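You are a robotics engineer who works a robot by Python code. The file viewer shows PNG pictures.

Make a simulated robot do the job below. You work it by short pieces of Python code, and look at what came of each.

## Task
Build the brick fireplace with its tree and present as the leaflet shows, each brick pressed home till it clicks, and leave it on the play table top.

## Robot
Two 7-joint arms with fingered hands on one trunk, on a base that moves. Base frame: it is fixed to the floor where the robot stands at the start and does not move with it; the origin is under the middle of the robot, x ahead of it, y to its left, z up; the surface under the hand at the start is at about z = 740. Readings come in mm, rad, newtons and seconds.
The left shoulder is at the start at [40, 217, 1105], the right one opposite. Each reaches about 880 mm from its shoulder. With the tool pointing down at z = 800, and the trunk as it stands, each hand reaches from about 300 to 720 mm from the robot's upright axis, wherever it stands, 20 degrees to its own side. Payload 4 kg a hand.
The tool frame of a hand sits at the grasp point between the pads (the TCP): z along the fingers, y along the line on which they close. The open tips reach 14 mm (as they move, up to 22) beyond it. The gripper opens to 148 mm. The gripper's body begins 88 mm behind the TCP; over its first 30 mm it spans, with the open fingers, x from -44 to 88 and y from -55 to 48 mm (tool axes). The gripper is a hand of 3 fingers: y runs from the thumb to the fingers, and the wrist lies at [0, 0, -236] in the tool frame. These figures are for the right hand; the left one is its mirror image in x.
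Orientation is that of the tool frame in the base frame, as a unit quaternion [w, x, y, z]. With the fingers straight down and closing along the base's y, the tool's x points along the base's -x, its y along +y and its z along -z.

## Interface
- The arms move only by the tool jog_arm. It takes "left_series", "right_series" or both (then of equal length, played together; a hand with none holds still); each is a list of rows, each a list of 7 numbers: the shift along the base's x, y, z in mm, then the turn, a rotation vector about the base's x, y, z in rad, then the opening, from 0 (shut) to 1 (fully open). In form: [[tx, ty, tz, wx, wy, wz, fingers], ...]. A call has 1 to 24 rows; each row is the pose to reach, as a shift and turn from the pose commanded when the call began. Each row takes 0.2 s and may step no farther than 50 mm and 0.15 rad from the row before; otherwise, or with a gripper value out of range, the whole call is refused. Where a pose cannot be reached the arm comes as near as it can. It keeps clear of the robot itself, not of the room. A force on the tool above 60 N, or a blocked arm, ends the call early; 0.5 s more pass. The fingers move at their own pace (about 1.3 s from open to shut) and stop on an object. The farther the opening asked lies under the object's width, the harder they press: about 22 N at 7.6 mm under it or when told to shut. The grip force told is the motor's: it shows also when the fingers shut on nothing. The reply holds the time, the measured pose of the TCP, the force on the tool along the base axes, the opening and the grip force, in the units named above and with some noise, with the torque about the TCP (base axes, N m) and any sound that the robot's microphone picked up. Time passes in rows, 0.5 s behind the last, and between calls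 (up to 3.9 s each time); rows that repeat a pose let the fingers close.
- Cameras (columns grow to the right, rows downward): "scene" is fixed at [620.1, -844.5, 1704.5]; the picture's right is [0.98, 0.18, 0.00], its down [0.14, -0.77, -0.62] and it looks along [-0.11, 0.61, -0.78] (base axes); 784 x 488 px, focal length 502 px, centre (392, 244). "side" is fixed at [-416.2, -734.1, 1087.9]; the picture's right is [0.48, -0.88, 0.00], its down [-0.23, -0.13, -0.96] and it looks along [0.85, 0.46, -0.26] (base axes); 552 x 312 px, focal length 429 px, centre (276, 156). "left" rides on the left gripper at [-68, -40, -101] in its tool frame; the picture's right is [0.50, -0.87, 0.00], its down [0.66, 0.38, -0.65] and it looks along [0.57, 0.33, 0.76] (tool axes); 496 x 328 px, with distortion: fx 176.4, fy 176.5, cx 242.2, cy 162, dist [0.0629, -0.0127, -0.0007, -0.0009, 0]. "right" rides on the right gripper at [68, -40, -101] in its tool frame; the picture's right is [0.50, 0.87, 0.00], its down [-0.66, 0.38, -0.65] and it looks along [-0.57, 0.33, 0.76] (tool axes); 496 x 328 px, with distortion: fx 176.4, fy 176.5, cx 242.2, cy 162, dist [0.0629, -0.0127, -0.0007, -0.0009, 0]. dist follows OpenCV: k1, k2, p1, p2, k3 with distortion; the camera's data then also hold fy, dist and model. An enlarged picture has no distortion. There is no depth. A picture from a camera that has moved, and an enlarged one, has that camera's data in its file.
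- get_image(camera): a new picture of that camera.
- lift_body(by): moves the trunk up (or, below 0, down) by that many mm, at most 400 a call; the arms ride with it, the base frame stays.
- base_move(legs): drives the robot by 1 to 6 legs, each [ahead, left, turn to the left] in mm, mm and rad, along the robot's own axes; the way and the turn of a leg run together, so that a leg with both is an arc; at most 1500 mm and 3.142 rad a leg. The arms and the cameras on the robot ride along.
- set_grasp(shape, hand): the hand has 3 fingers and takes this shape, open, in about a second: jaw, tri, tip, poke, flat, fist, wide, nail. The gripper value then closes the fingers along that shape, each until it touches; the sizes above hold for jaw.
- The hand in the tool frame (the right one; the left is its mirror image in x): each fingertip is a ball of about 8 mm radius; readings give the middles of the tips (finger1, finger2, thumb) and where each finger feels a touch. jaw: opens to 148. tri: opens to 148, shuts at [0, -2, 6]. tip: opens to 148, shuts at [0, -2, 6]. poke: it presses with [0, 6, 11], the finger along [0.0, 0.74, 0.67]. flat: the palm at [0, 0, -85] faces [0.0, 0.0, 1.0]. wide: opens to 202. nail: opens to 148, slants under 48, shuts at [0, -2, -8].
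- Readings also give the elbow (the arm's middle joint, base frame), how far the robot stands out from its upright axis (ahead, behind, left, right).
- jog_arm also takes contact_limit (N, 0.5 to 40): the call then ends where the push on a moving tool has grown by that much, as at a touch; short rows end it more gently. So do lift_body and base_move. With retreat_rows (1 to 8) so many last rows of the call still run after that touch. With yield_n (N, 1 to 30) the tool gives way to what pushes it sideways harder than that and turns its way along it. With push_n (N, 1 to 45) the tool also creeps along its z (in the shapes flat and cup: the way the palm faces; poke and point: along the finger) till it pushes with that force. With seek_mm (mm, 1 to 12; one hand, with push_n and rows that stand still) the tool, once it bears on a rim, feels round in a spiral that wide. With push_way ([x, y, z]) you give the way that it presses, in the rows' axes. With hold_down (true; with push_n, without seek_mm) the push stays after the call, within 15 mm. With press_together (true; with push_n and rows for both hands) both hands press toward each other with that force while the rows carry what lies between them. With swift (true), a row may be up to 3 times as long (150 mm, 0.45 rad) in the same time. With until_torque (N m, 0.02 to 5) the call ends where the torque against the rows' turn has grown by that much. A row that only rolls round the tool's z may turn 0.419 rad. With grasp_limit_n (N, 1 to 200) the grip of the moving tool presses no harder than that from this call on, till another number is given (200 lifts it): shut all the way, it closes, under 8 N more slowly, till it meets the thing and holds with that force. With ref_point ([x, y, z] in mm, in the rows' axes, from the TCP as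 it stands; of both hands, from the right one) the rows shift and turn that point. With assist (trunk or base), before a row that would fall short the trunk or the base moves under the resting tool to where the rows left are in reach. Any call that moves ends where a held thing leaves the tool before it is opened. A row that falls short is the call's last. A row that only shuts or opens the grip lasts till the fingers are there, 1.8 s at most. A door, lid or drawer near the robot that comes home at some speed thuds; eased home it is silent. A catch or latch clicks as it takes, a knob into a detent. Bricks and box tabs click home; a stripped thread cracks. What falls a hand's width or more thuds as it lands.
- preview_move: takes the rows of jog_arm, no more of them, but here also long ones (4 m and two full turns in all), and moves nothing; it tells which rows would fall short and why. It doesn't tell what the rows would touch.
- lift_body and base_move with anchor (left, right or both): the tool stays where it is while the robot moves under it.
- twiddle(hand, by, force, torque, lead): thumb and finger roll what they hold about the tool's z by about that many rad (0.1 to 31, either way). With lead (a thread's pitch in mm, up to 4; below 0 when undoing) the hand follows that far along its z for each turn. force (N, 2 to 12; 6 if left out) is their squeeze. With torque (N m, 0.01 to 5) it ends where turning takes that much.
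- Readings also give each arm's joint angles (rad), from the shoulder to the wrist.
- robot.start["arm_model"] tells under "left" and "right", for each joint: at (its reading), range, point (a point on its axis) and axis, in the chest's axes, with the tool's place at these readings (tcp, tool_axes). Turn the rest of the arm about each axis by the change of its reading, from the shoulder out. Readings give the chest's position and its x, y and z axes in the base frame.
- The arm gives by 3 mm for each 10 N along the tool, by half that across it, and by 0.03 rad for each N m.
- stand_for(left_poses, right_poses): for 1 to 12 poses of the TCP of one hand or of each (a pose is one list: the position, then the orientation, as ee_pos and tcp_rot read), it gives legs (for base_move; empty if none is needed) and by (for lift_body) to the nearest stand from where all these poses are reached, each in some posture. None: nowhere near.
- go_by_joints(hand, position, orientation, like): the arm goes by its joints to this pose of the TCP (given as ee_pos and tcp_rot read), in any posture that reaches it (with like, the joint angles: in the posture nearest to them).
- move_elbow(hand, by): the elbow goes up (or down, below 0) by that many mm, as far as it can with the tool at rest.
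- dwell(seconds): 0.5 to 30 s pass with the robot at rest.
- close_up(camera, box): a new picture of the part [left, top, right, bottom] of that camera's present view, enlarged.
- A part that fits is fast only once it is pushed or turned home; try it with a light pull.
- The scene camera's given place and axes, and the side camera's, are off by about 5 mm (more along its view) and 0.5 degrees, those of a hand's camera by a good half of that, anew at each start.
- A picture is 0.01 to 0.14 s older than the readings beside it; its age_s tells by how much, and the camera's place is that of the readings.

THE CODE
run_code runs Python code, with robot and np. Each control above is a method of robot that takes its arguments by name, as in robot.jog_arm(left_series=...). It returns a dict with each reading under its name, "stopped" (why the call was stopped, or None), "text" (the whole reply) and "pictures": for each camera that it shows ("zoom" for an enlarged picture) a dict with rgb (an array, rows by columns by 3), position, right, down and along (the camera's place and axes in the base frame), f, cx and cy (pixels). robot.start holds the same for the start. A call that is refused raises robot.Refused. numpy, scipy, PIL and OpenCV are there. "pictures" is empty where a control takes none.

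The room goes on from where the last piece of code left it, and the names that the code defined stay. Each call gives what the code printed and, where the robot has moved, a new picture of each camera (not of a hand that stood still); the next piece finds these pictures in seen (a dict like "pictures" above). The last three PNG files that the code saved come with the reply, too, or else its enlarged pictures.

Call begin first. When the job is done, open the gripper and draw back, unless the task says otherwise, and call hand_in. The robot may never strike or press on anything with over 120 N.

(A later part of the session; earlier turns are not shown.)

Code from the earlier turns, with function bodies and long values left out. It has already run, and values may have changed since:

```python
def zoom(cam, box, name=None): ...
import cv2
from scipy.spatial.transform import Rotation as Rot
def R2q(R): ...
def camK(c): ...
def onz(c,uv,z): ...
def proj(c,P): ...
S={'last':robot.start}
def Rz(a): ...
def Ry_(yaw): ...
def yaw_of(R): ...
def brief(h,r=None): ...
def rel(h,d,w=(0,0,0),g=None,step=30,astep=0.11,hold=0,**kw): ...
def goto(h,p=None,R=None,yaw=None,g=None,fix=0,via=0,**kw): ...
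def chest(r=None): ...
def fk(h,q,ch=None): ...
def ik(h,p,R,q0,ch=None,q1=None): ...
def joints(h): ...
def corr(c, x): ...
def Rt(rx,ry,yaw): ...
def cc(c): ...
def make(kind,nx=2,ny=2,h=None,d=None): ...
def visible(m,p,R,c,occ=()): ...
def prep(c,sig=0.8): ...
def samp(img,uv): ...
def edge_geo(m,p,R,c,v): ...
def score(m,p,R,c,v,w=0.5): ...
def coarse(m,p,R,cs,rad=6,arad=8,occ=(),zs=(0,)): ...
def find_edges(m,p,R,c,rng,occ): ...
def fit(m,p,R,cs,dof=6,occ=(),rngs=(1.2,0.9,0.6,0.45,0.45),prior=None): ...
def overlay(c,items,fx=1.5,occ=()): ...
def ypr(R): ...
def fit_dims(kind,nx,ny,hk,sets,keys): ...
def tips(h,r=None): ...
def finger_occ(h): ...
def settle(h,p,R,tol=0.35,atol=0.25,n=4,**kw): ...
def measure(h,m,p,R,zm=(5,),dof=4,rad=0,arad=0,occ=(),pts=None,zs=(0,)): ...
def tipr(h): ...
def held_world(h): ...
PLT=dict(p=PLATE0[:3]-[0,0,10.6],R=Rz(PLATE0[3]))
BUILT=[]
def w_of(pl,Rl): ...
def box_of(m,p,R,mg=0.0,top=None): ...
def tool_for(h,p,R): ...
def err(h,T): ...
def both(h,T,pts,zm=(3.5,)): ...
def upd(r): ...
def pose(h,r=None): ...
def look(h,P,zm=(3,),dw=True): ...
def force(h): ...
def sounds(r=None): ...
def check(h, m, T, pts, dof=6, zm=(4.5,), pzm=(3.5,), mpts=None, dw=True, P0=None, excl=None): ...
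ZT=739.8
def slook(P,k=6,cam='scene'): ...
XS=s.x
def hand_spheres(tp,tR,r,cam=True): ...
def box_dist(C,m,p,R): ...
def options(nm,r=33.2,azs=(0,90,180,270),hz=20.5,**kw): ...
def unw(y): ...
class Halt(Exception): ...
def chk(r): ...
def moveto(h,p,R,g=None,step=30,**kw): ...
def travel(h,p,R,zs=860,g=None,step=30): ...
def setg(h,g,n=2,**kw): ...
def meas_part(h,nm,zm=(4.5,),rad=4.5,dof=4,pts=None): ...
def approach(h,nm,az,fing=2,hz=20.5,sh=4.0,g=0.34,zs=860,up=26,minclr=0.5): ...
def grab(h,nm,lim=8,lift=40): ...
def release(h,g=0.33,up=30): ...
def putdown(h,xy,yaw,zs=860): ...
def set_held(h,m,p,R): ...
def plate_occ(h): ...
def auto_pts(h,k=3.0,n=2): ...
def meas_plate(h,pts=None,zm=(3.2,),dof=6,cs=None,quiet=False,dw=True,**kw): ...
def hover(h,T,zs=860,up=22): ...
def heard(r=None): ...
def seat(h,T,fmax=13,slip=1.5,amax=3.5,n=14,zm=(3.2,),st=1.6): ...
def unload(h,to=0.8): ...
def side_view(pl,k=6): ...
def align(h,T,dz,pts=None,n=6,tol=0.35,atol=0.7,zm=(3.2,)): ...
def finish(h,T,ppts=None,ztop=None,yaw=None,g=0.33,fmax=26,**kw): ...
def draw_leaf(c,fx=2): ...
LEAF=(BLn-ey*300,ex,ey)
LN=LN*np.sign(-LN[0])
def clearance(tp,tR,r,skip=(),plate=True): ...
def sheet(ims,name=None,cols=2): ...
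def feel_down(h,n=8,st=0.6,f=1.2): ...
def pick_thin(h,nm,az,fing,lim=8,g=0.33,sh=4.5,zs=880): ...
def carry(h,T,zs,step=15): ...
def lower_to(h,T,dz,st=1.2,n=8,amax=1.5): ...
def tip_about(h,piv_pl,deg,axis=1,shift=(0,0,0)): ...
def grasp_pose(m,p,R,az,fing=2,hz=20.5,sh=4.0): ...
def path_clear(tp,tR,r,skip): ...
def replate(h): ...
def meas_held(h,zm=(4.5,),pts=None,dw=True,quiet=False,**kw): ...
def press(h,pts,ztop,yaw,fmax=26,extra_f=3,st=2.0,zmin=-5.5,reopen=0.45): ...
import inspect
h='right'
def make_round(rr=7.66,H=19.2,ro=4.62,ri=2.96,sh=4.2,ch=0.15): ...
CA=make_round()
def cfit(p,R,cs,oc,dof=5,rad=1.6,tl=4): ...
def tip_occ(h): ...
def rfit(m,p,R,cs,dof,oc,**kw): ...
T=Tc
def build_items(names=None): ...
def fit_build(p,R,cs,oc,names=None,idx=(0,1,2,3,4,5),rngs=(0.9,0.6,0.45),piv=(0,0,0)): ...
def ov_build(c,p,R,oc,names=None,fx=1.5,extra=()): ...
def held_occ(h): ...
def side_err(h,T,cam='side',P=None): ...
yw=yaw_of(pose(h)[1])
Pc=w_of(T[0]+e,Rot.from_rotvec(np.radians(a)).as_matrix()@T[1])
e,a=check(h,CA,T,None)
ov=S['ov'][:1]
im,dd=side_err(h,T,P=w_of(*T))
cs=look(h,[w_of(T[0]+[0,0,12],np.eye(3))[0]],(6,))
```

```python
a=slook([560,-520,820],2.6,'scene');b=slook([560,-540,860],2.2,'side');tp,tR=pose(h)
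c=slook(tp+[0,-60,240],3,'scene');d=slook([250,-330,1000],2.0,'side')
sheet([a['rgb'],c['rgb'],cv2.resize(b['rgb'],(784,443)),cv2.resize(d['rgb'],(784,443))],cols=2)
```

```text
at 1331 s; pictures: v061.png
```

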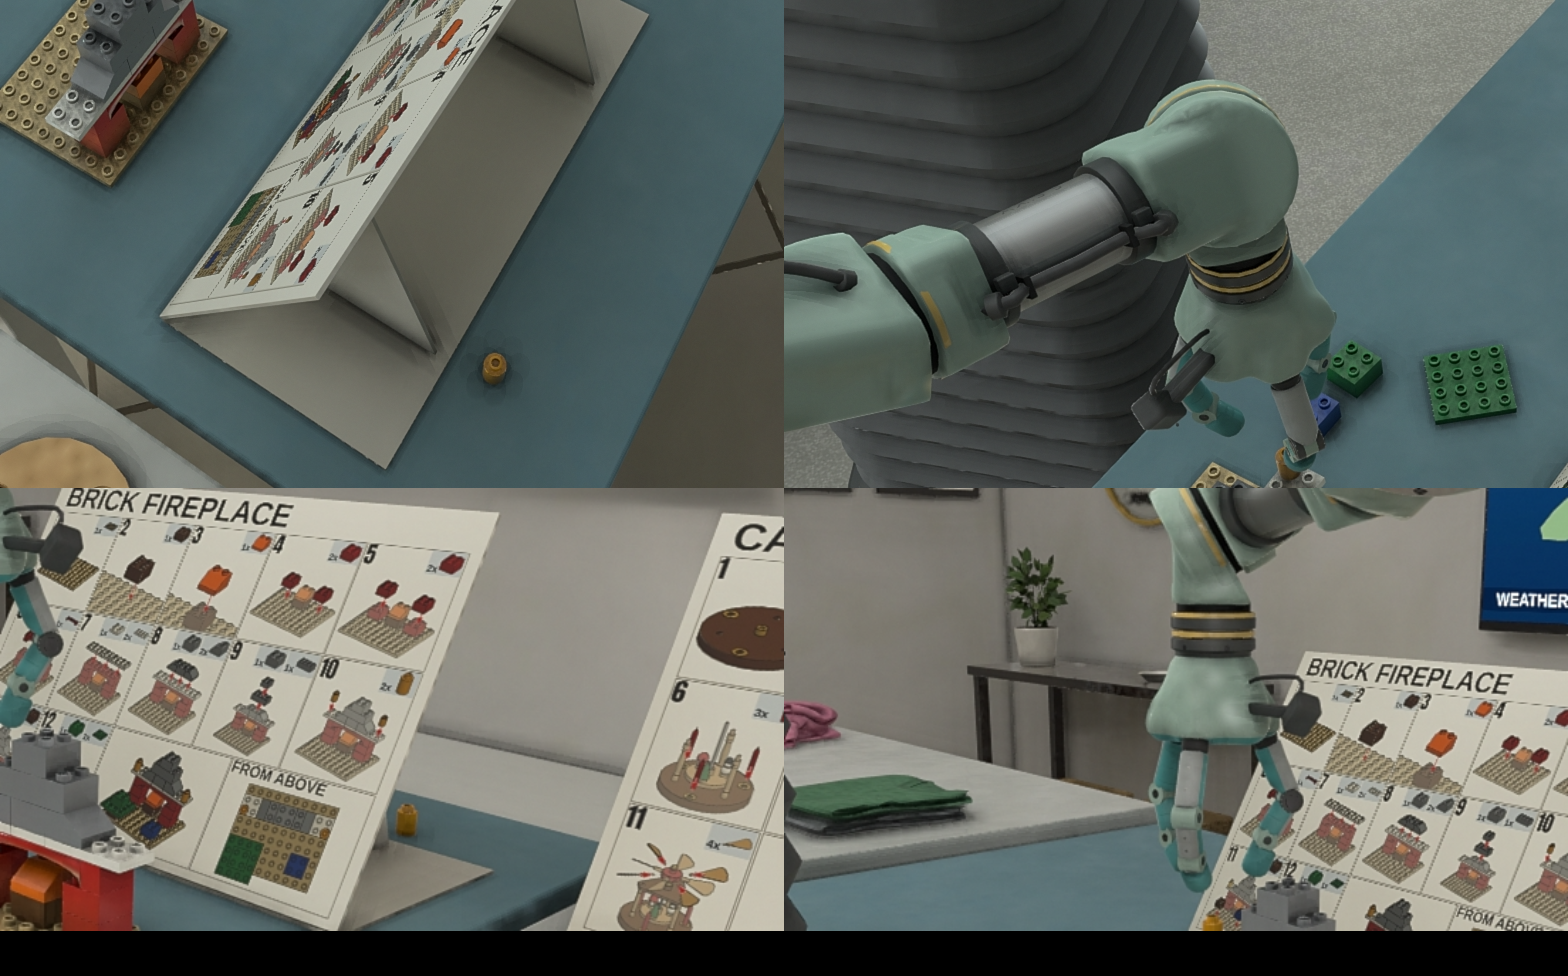

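```python
CA=make_round(rr=7.70)
A1=slook([560,-520,820],2.6,'scene')
for nm,uv,z in (('base FR',(161,317),743),('base BR',(386,466),743),('base BL',(648,15),743),('foot R',(435,350),743),('foot L',(593,82),743),('candle top',(493,359),763),('far edge1',(608,487),ZT),('far edge2',(783,125),ZT),('right edge1',(0,300),ZT),('right edge2',(270,480),ZT)):
    print(nm,onz(A1,uv,z))
sc=corr(robot.get_image(camera='scene')['pictures']['scene'],XS)
for nm,uv,z in (('tab FR',(181,364),ZT),('tab FL',(409,124),ZT),('tab BL',(612,201),ZT),('rt corner',(171,376),ZT),('rt edge',(68,486),ZT),('rt side',(325,486),ZT),('lt corner',(413,117),ZT),('lt corner2',(619,190),ZT),('coffee',(120,195),450),('coffee2',(0,290),450)):
    print(nm,onz(sc,uv,z))
z1=zoom('scene',[60,0,400,212]);z2=zoom('scene',[100,200,420,420]);z3=zoom('side',[0,130,330,312])
l=robot.get_image(camera='left')['pictures']['left']
sheet([z1['rgb'],cv2.resize(z2['rgb'],(784,int(784*z2['rgb'].shape[0]/z2['rgb'].shape[1]))),cv2.resize(z3['rgb'],(784,432)),cv2.resize(l['rgb'],(744,492))],cols=2)
print(z1['rgb'].shape,z2['rgb'].shape,z3['rgb'].shape)
```

```text
base FR [[ 393.482 -547.703  743.   ]]
base BR [[ 573.603 -616.744  743.   ]]
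base BL [[ 726.127 -226.042  743.   ]]
foot R [[ 593.791 -534.259  743.   ]]
foot L [[ 685.945 -298.255  743.   ]]
candle top [[ 635.224 -539.204  763.   ]]
far edge1 [[ 723.347 -601.309  739.8  ]]
far edge2 [[ 839.256 -307.401  739.8  ]]
right edge1 [[ 271.995 -556.569  739.8  ]]
right edge2 [[ 497.651 -639.224  739.8  ]]
tab FR [[ 105.391 -479.238  739.8  ]]
tab FL [[437.933 368.3   739.8  ]]
tab BL [[1009.357  150.799  739.8  ]]
rt corner [[  96.984 -507.267  739.8  ]]
rt edge [[  10.78 -732.34  739.8 ]]
rt side [[ 458.386 -648.321  739.8  ]]
lt corner [[444.365 403.497 739.8  ]]
lt corner2 [[1030.715  195.191  739.8  ]]
coffee [[-537.109  175.503  450.   ]]
coffee2 [[-687.804 -249.381  450.   ]]
(488, 784, 3) (488, 784, 3) (312, 552, 3)
at 1331 s; pictures: v062.png
```

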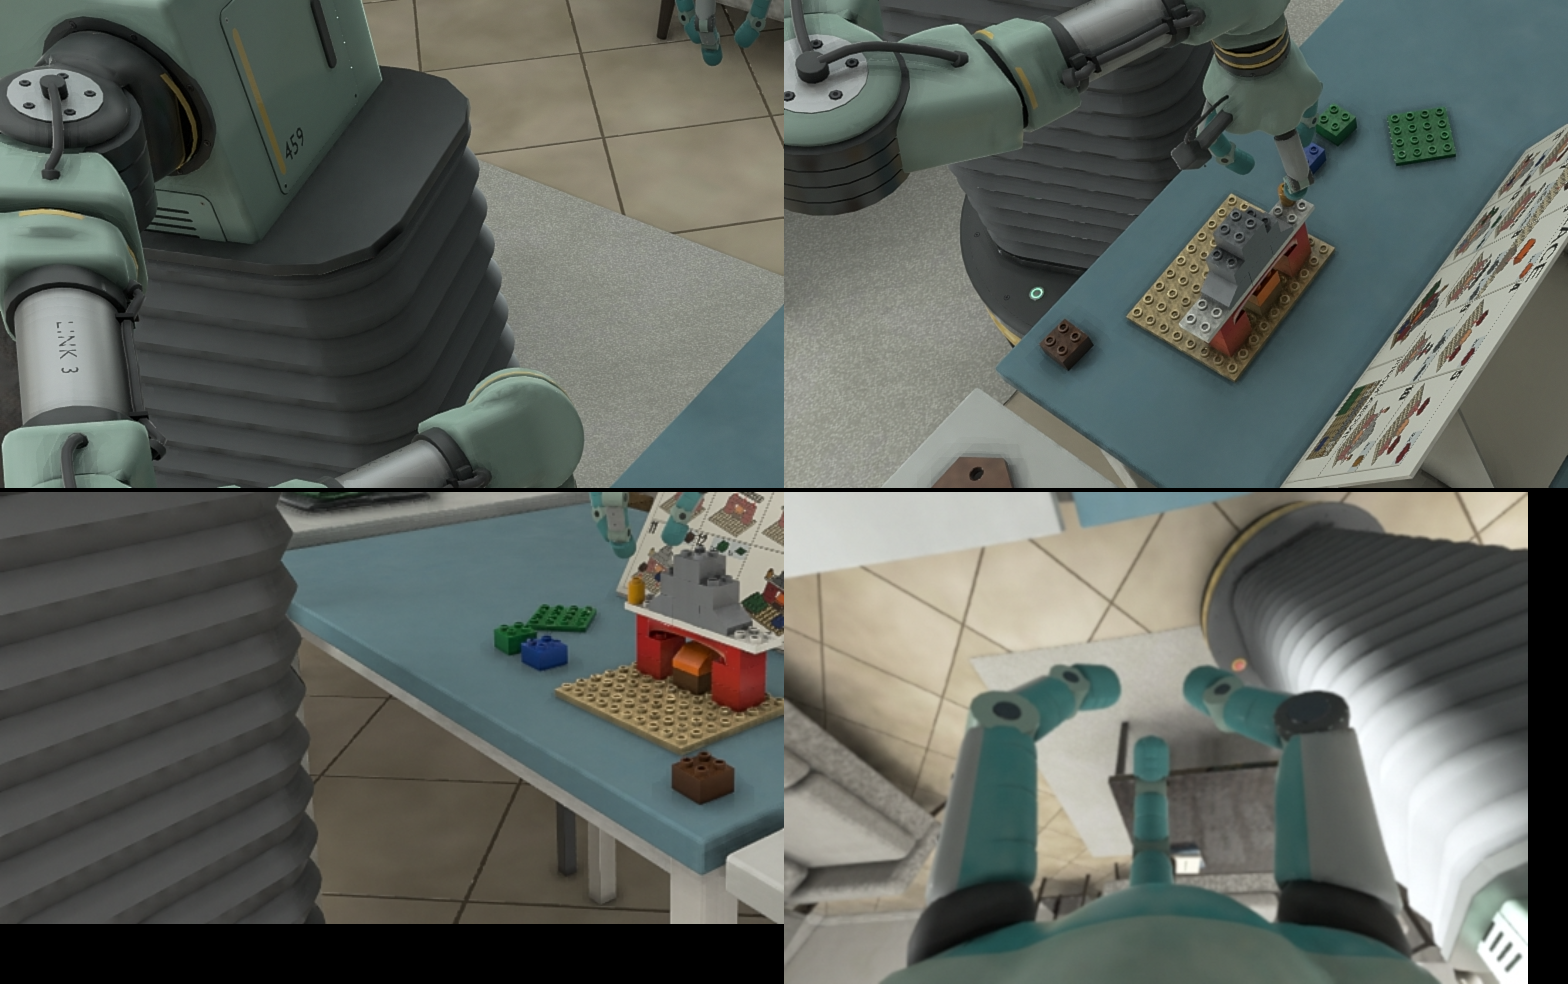

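```python
chk(rel(h,[0,0,130],step=20))
moveto(h,[250,-400,1080],Ry_(130),step=25,g=1.0);joints(h)
moveto(h,[200,-480,1100],Ry_(205),step=25);joints(h)
def lean(R,az,deg):
    d=Rz(az)[:,0];return Rot.from_rotvec(np.cross([0,0,-1.],d)*np.radians(deg)).as_matrix()@R
p0,R0=pose(h)
R1=lean(R0,235,35);p1=p0-236*R0[:,2]+236*R1[:,2]
chk(goto(h,p1,R=R1,step=20));joints(h);brief(h)
def full(hh=h):
    upd(robot.dwell(seconds=0.5));c=zoom(hh,[0,0,496,328]);return c
V=[full()]
sheet([cv2.resize(V[0]['rgb'],None,fx=2.5,fy=2.5,interpolation=cv2.INTER_CUBIC)],cols=1)
```

```text
q [1.969, 1.518, -1.628, 2.251, -2.162, 2.269, -0.756] elbow [12.4, -564.8, 1245.9] chest [-50.4, 13.9, 1226.9]
  q [1.902, 1.724, -1.417, 2.152, -2.416, 2.611, -2.609] elbow [-58.8, -564.5, 1215.9] chest [-51.0, 15.2, 1223.0]
  q [0.663, 1.993, -0.567, 2.15, -2.662, 2.597, -2.81] elbow [-96.4, -541.5, 1347.9] chest [-50.6, 13.8, 1227.1]
right p=[ 123.  -589.8 1143.3] yaw=-154.96 tilt=34.68 F=[-0.5, -0.2, 0.2] T=[0.0, -0.01, 0.0] w=148.3 gf=0.0 stop=None
at 1343 s; pictures: scene, right, side, v063.png
```

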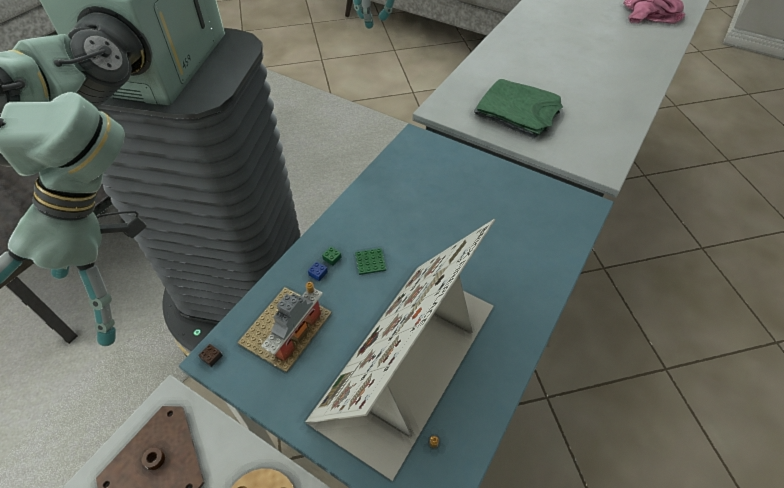

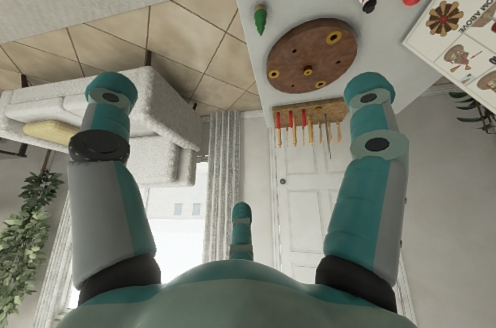

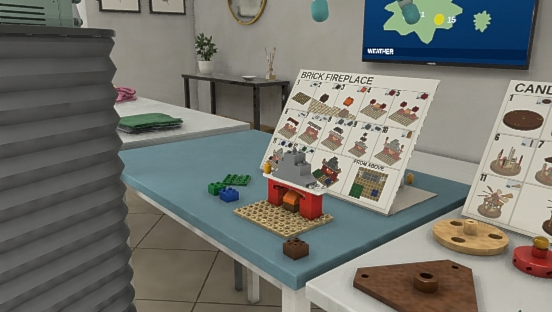

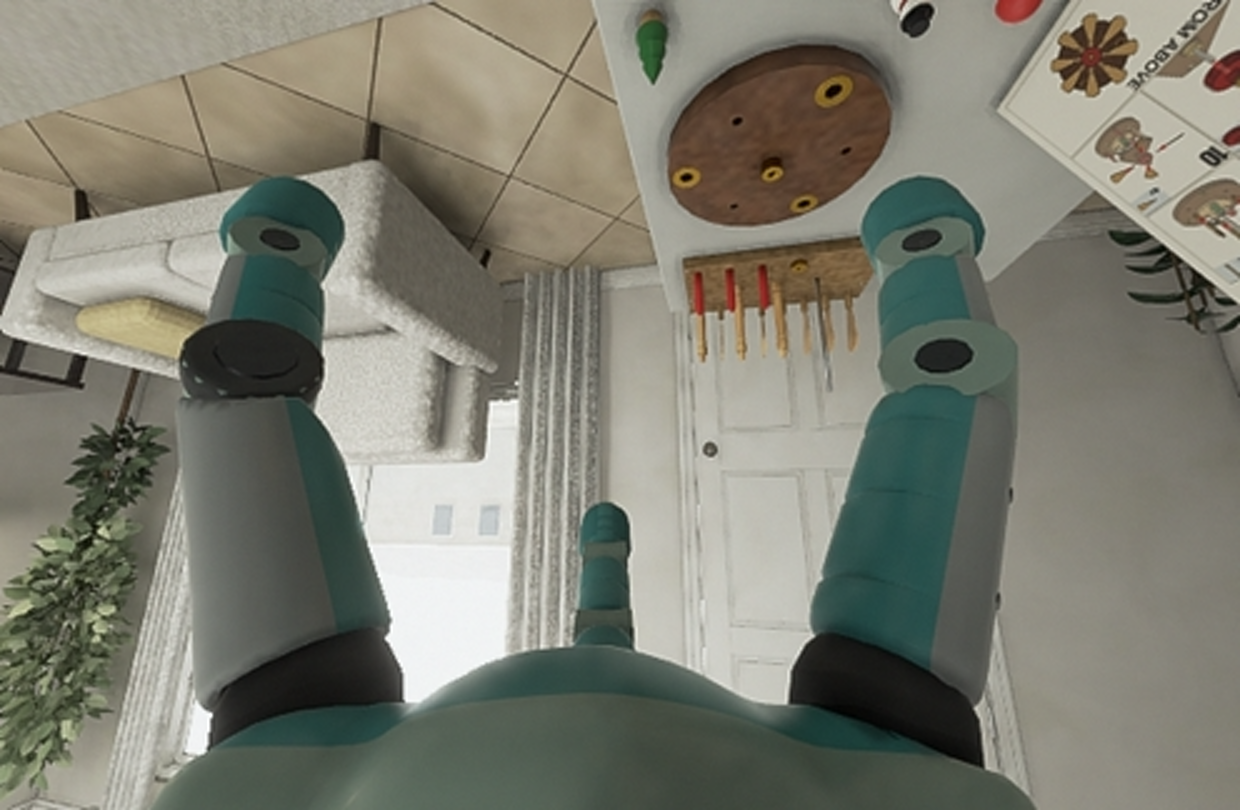

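```python
O=np.array([105.,-479]);AV=np.array([0.365,0.931]);BV=np.array([0.931,-0.365])
def ab(P): P=np.array(P).reshape(-1)[:2]-O;return np.array([P@AV,P@BV]).round(0)
def xy(a,b): return O+a*AV+b*BV
c=V[0]
for nm,uv,z in (('sofa leg near',(373,124),0),('sofa leg far',(486,252),0),('sofa leg near2',(80,190),0),('wall base',(620,268),0),('curtain',(560,266),0),('wall base2',(1090,213),0),('rt corner far',(675,310),ZT),('rt edge',(595,5),ZT),('rt far end',(1000,268),ZT),('rt back',(1110,180),ZT),('rug',(440,3),0),('rug2',(0,125),0),('plant',(1110,235),300)):
    P=onz(c,np.array(uv)/2.5,z);print(nm,P.round(0),ab(P))
print('robot',ab([-71,15]))
print(robot.stand_for(right_poses=[[636,-540,761]+list(R2q(Ry_(41)))]))
```

```text
sofa leg near [[-1074. -1028.     0.]] [-941. -897.]
sofa leg far [[-1340. -1710.     0.]] [-1673.  -896.]
sofa leg near2 [[-2280.  -559.     0.]] [ -946. -2192.]
wall base [[ -903. -2180.     0.]] [-1951.  -318.]
curtain [[-1136. -1998.     0.]] [-1867.  -601.]
wall base2 [[  880. -2894.     0.]] [-1965.  1603.]
rt corner far [[ -214. -1340.   740.]] [-918.   18.]
rt edge [[   8. -735.  740.]] [-274.    3.]
rt far end [[  358. -1516.   740.]] [-873.  614.]
rt back [[  453. -1308.   740.]] [-644.  626.]
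rug [[-603. -932.    0.]] [-681. -494.]
rug2 [[-2047.  -362.     0.]] [ -677. -2046.]
plant [[  788. -2475.   300.]] [-1608.  1365.]
robot [ 396. -344.]
{'stopped': None, 'text': 'legs: [[75.0, -150.0, 0.0], [0.0, 0.0, 1.047]]\nby: -200.0', 'legs': [[75.0, -150.0, 0.0], [0.0, 0.0, 1.047]], 'by': -200.0, 'pictures': {}}
at 1343 s; pictures: scene, side
```

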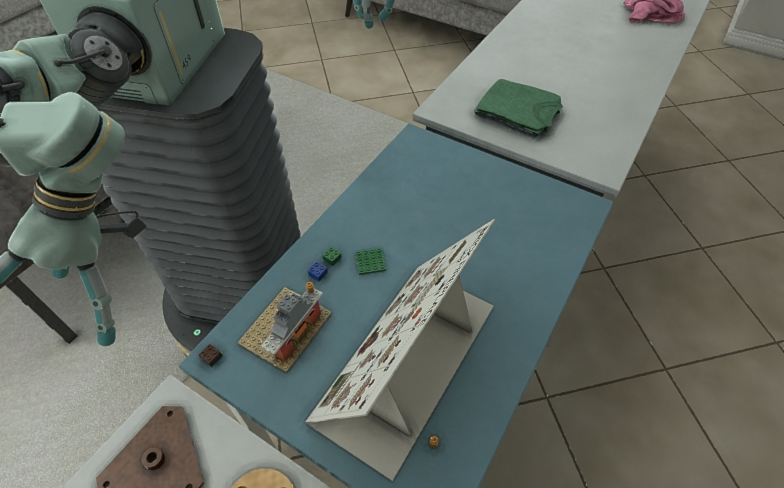

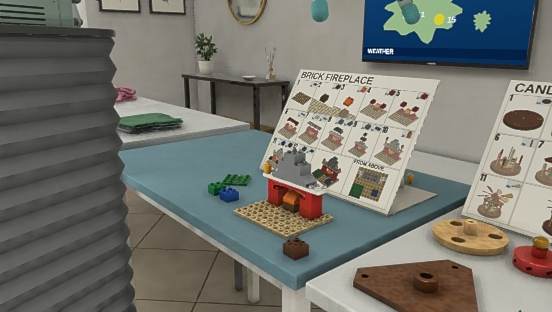

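```python
sc=corr(robot.get_image(camera='scene')['pictures']['scene'],XS)
print('coffee leg foot',ab(onz(sc,(73,340),0)))
for z in (400,450,500): print(z,ab(onz(sc,(5,283),z)),ab(onz(sc,(112,200),z)))
p0,R0=pose(h);wr=p0-236*R0[:,2]
R1=Ry_(195);chk(goto(h,wr+236*R1[:,2]+[-30,0,30],R=R1,step=20));joints(h);brief(h)
V.append(full())
def floor_map(c,a0,a1,b0,b1,res=5,z=0):
    A,B=np.meshgrid(np.arange(a1,a0,-res),np.arange(b1,b0,-res))
    P=np.concatenate([O+A[...,None]*AV+B[...,None]*BV,np.full(A.shape+(1,),z)],-1).reshape(-1,3)
    uv=proj(c,P).astype(np.float32);uv[((P-c['position'])@np.array(c['along']))<50]=-1
    im=cv2.remap(c['rgb'],uv[:,0].reshape(A.shape),uv[:,1].reshape(A.shape),cv2.INTER_LINEAR)
    for a in range(int(np.ceil(a0/500))*500,a1,500):
        cv2.line(im,(int((a1-a)/res),0),(int((a1-a)/res),im.shape[0]),(255,255,0),1);cv2.putText(im,str(a),(int((a1-a)/res)+2,12),0,0.4,(255,0,0))
    for b in range(int(np.ceil(b0/500))*500,b1,500):
        cv2.line(im,(0,int((b1-b)/res)),(im.shape[1],int((b1-b)/res)),(255,255,0),1);cv2.putText(im,str(b),(2,int((b1-b)/res)-2),0,0.4,(255,0,0))
    return im
sheet([cv2.resize(V[-1]['rgb'],None,fx=1.8,fy=1.8,interpolation=cv2.INTER_CUBIC),floor_map(V[-1],-2200,900,-1500,700,4)],cols=2)
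```

```text
coffee leg foot [ -37. -891.]
400 [ -49. -891.] [ 364. -899.]
450 [ -53. -833.] [ 345. -841.]
500 [ -56. -775.] [ 325. -783.]
  q [1.103, 1.913, -0.733, 2.178, -2.007, 2.225, -2.248] elbow [-113.9, -552.1, 1296.0] chest [-50.4, 15.5, 1229.6]
right p=[ 169.8 -479.6 1128.8] yaw=-165.18 tilt=0.36 F=[-0.4, -0.1, 1.0] T=[-0.01, -0.01, -0.01] w=148.3 gf=0.1 stop=None
at 1346 s; pictures: scene, right, side, v064.png
```

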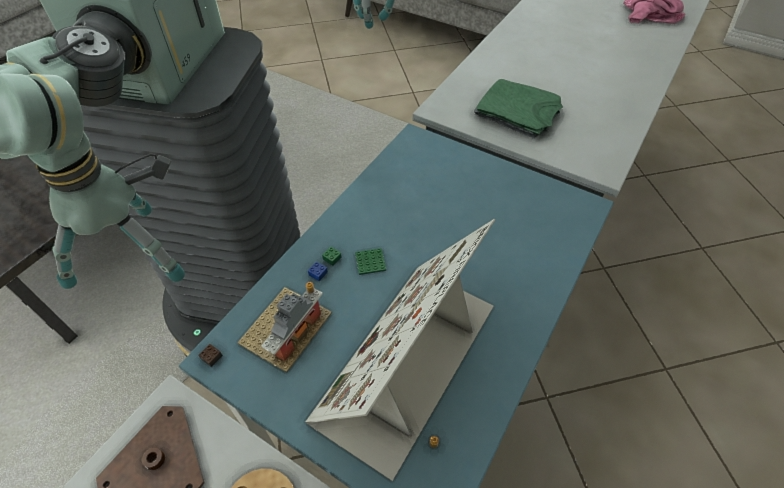

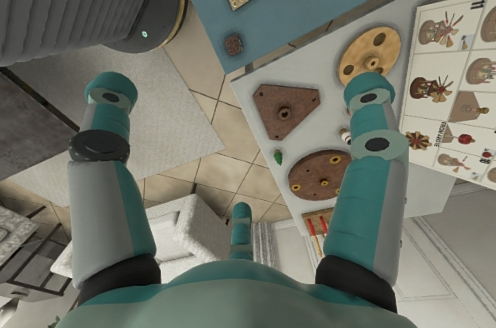

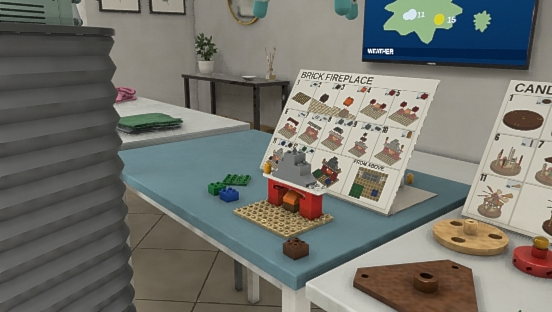

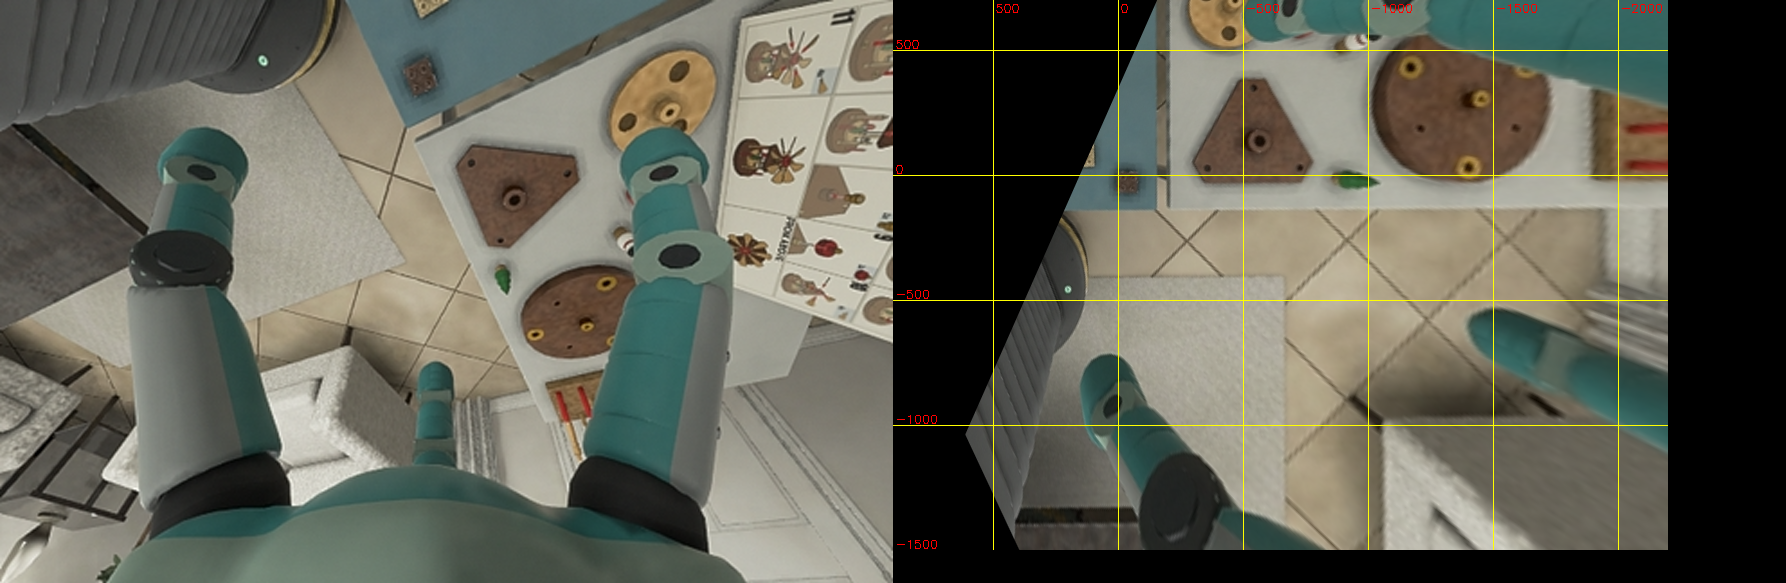

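```python
def base(): 
    x,y,t=S['last']['robot x, y, heading'];return np.array([x,y]),t
def drive(a,b,mx=700):
    for i in range(6):
        p,t=base();d=(xy(a,b)-p)@Rz(np.degrees(t))[:2,:2];n=np.linalg.norm(d)
        if n<20: break
        if n>mx: d=d*mx/n
        r=upd(robot.base_move(legs=[[float(d[0]),float(d[1]),0.0]]));p,t=base();print('at',ab(p),round(np.degrees(t),1),r['stopped'],heard(r) or '',r['stands out'])
        if r['stopped']: raise Halt(r['stopped'])
def turn(deg):
    p,t=base();d=(deg-np.degrees(t)+180)%360-180
    r=upd(robot.base_move(legs=[[0.0,0.0,float(np.radians(d))]]));p,t=base();print('at',ab(p),round(np.degrees(t),1),r['stopped'],heard(r) or '',r['stands out'])
    if r['stopped']: raise Halt(r['stopped'])
drive(300,-430);drive(-600,-435)
V.append(full());brief(h)
sheet([cv2.resize(V[-1]['rgb'],None,fx=1.8,fy=1.8,interpolation=cv2.INTER_CUBIC),floor_map(V[-1],-2200,300,-1300,1300,4)],cols=2)
```

```text
at [ 297. -426.] -0.2 None  [516.0, 275.0, 591.0, 640.0]
at [-390. -436.] 1.0 None  [513.0, 275.0, 591.0, 640.0]
at [-601. -431.] 0.5 None  [514.0, 276.0, 589.0, 650.0]
right p=[ -268.7 -1370.4  1125.3] yaw=-164.60 tilt=0.81 F=[0.3, 0.0, -0.2] T=[0.01, -0.03, -0.01] w=148.3 gf=0.1 stop=None
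at 1355 s; pictures: scene, right, left, side, v065.png
```

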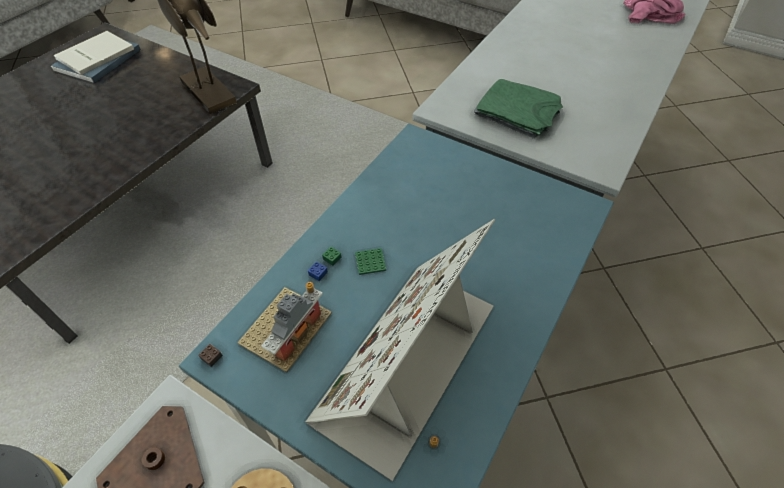

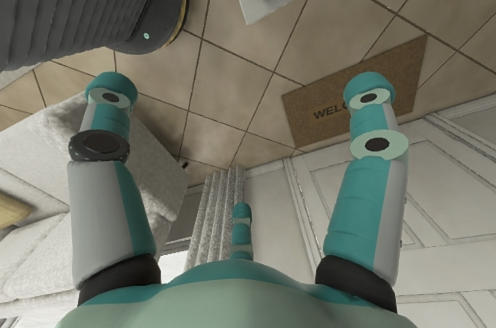

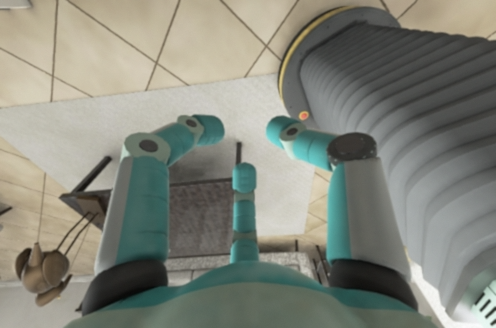

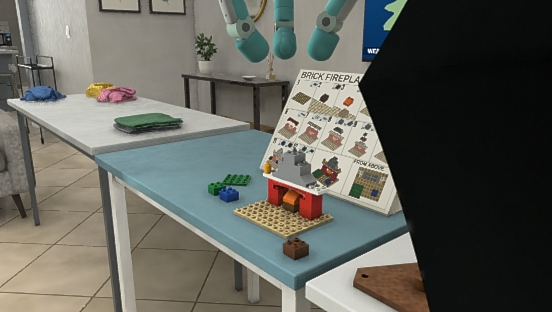

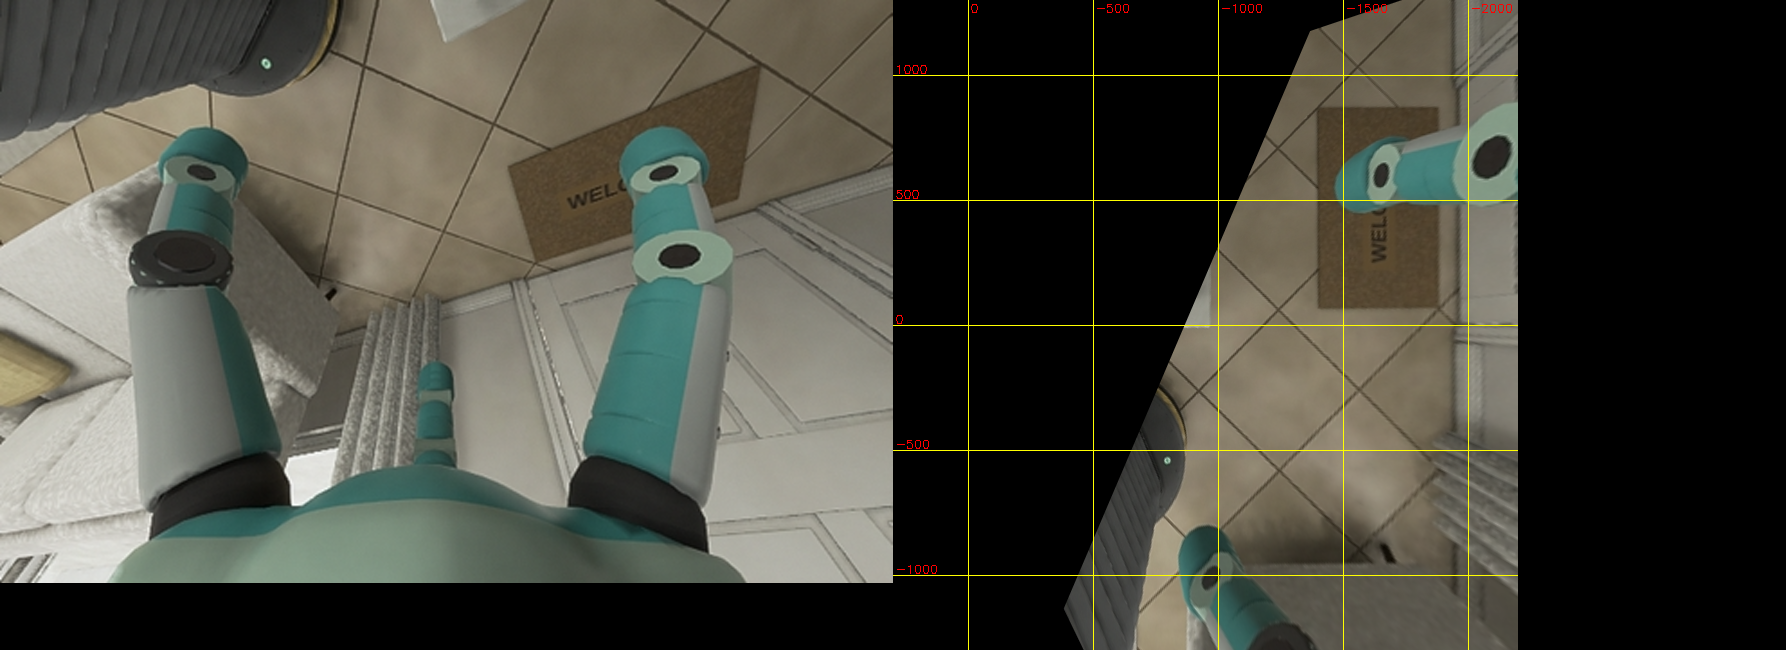

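```python
print('corner',ab(onz(V[-1],np.array([445,42])/1.8,ZT)))
turn(68.6)
drive(-1250,-420)
V.append(full());brief(h)
L=full('left')
sheet([cv2.resize(V[-1]['rgb'],None,fx=1.8,fy=1.8,interpolation=cv2.INTER_CUBIC),floor_map(V[-1],-2200,300,-900,1900,4)],cols=2)
```

```text
corner [-923.    4.]
at [-599. -436.] 70.0 None  [509.0, 277.0, 581.0, 656.0]
at [-1249.  -412.] 70.8 None  [514.0, 276.0, 587.0, 644.0]
right p=[ -190.4 -1429.7  1124. ] yaw=-94.94 tilt=0.62 F=[-0.2, 0.0, 0.0] T=[0.02, 0.02, 0.01] w=148.3 gf=0.1 stop=None
at 1364 s; pictures: scene, right, left, side, v066.png
```

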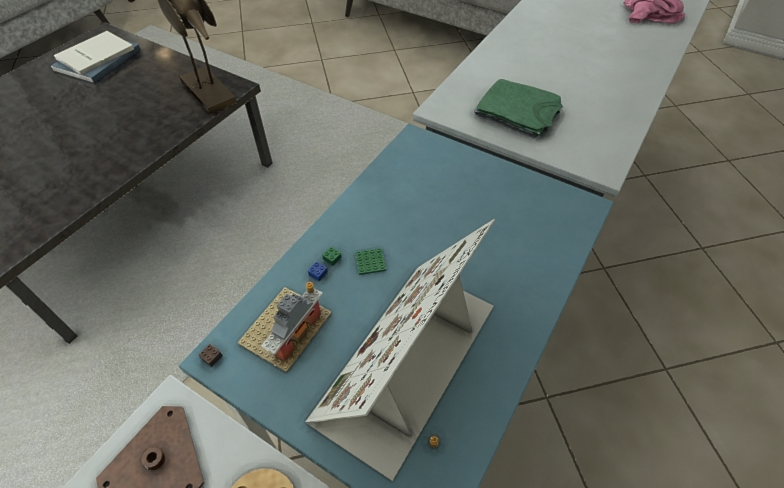

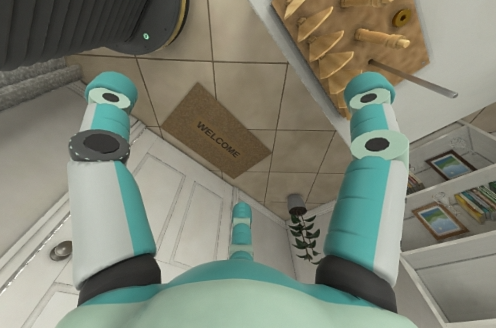

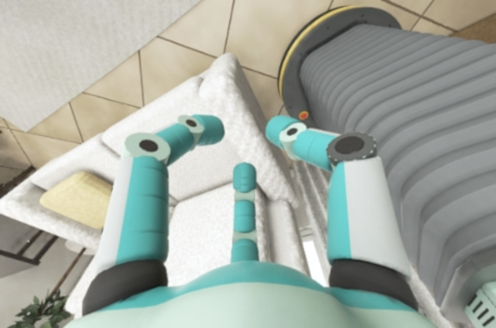

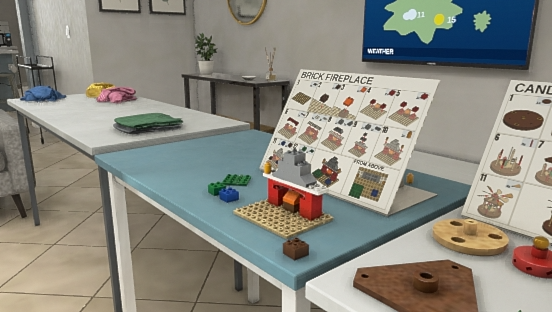

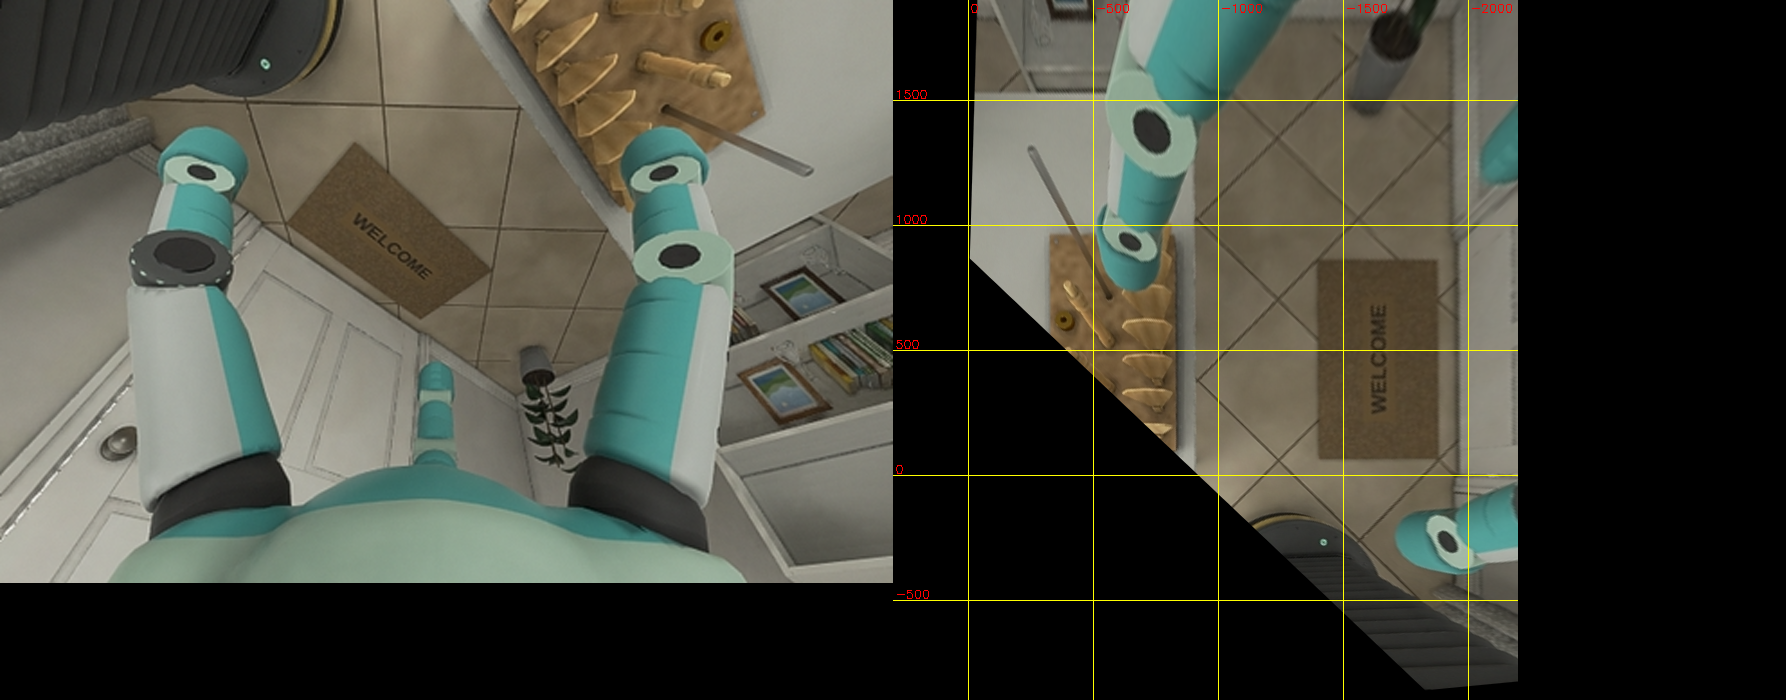

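```python
drive(-1262,-100);drive(-1262,330)
p0,R0=pose(h);chk(rel(h,[0,0,0],[0,0,np.radians(30)]));joints(h)
V.append(full());brief(h)
sheet([cv2.resize(V[-1]['rgb'],None,fx=1.8,fy=1.8,interpolation=cv2.INTER_CUBIC),floor_map(V[-1],-2200,700,-100,2100,4)],cols=2)
```

```text
at [-1259.  -107.] 70.6 None  [512.0, 276.0, 586.0, 646.0]
at [-1260.   337.] 70.8 None  [512.0, 276.0, 586.0, 645.0]
  q [0.955, 1.88, -0.623, 2.14, -1.99, 2.204, -2.744] elbow [490.8, -1986.8, 1302.1] chest [-41.0, -1775.9, 1224.8]
right p=[  502.6 -1713.6  1126.6] yaw=-64.58 tilt=0.97 F=[0.5, -0.5, 0.0] T=[0.0, -0.04, 0.02] w=148.3 gf=0.1 stop=None
at 1372 s; pictures: scene, right, left, side, v067.png
```

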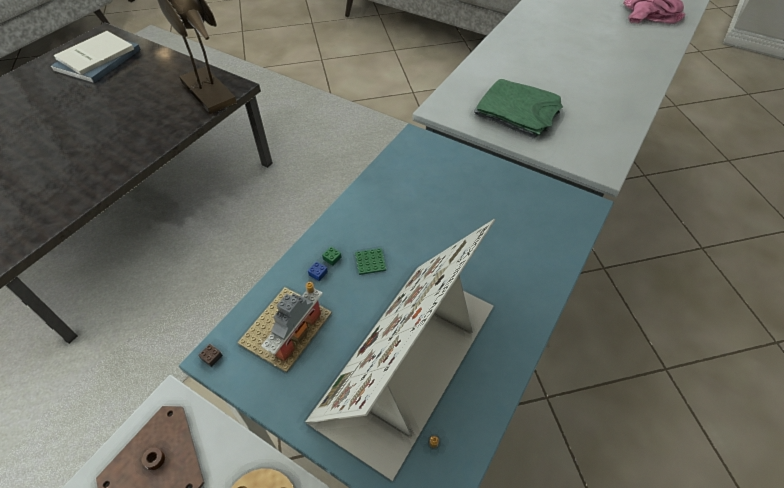

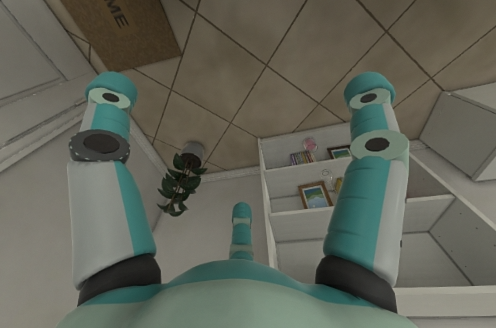

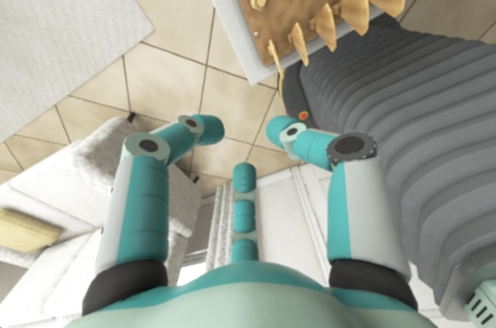

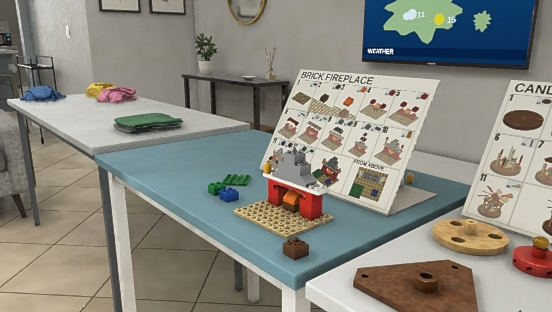

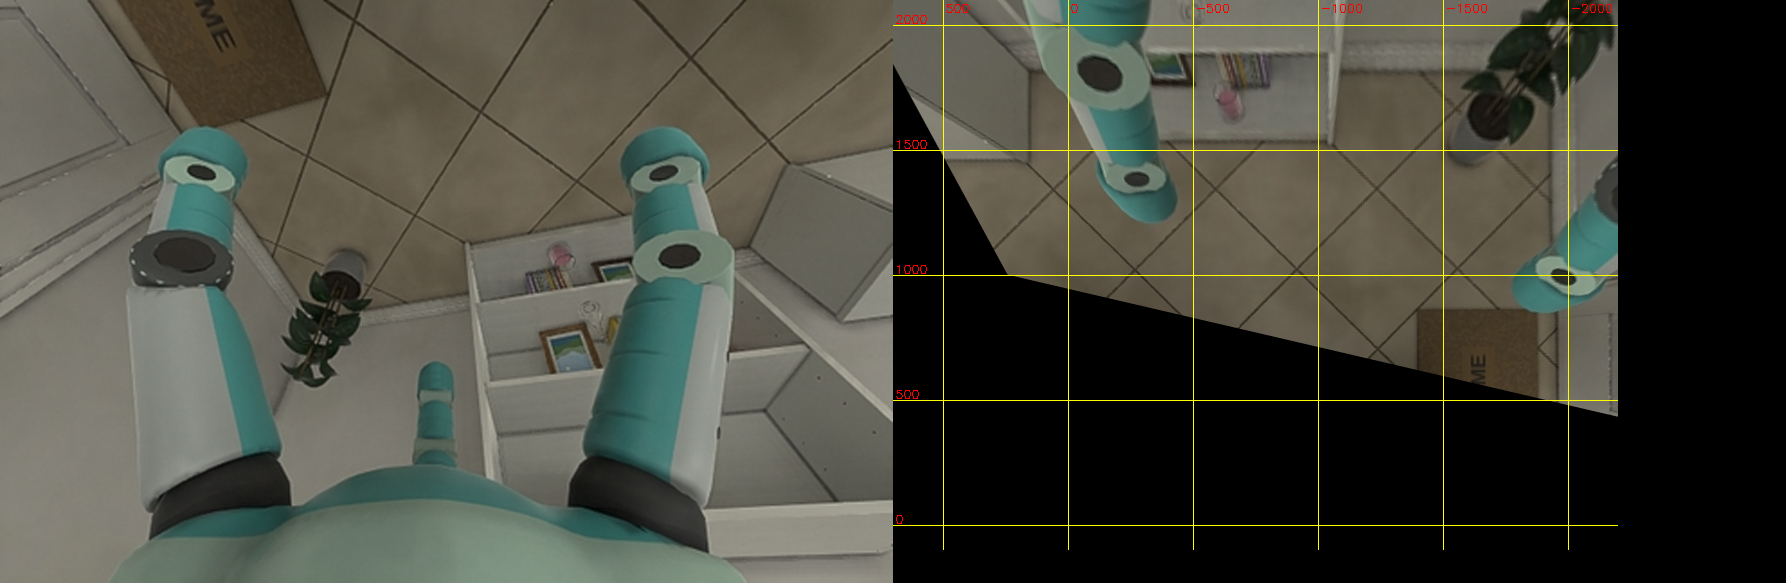

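```python
c=V[-2];pb=onz(c,np.array([665,108])/1.8,765)[0]
print([(z,round(float(np.linalg.norm(onz(c,np.array([810,172])/1.8,z)[0][:2]-pb[:2])))) for z in range(850,1100,25)],ab(pb))
chk(rel(h,[0,0,0],[0,0,np.radians(-50)]));joints(h)
upd(robot.lift_body(by=40));print(S['last']['left_ee_pos'],S['last']['right_ee_pos'])
turn(135)
drive(-1262,1010)
drive(-700,1010)
V.append(full());brief(h);print(S['last']['left_ee_pos'])
sheet([cv2.resize(V[-1]['rgb'],None,fx=1.8,fy=1.8,interpolation=cv2.INTER_CUBIC),floor_map(V[-1],-1200,1700,-100,2100,4)],cols=2)
```

```text
[(850, 152), (875, 122), (900, 92), (925, 62), (950, 32), (975, 2), (1000, 28), (1025, 58), (1050, 88), (1075, 118)] [-797.  279.]
  q [1.08, 1.847, -0.707, 2.154, -2.056, 2.269, -1.894] elbow [492.0, -1982.5, 1286.3] chest [-40.6, -1774.9, 1227.5]
[-193.2, -1284.2, 1123.6] [501.9, -1710.3, 1167.0]
at [-1265.   337.] 133.8 None  [512.0, 276.0, 588.0, 645.0]
at [-1265.   998.] 133.8 None  [511.0, 276.0, 587.0, 646.0]
at [-697. 1009.] 134.0 None  [511.0, 276.0, 590.0, 644.0]
right p=[ 973.  -981.6 1167.7] yaw=-51.18 tilt=0.62 F=[0.9, 0.5, 0.3] T=[0.0, 0.01, 0.0] w=148.3 gf=0.2 stop=None
[278.2, -1410.0, 1124.5]
at 1387 s; pictures: scene, right, left, side, v068.png
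```

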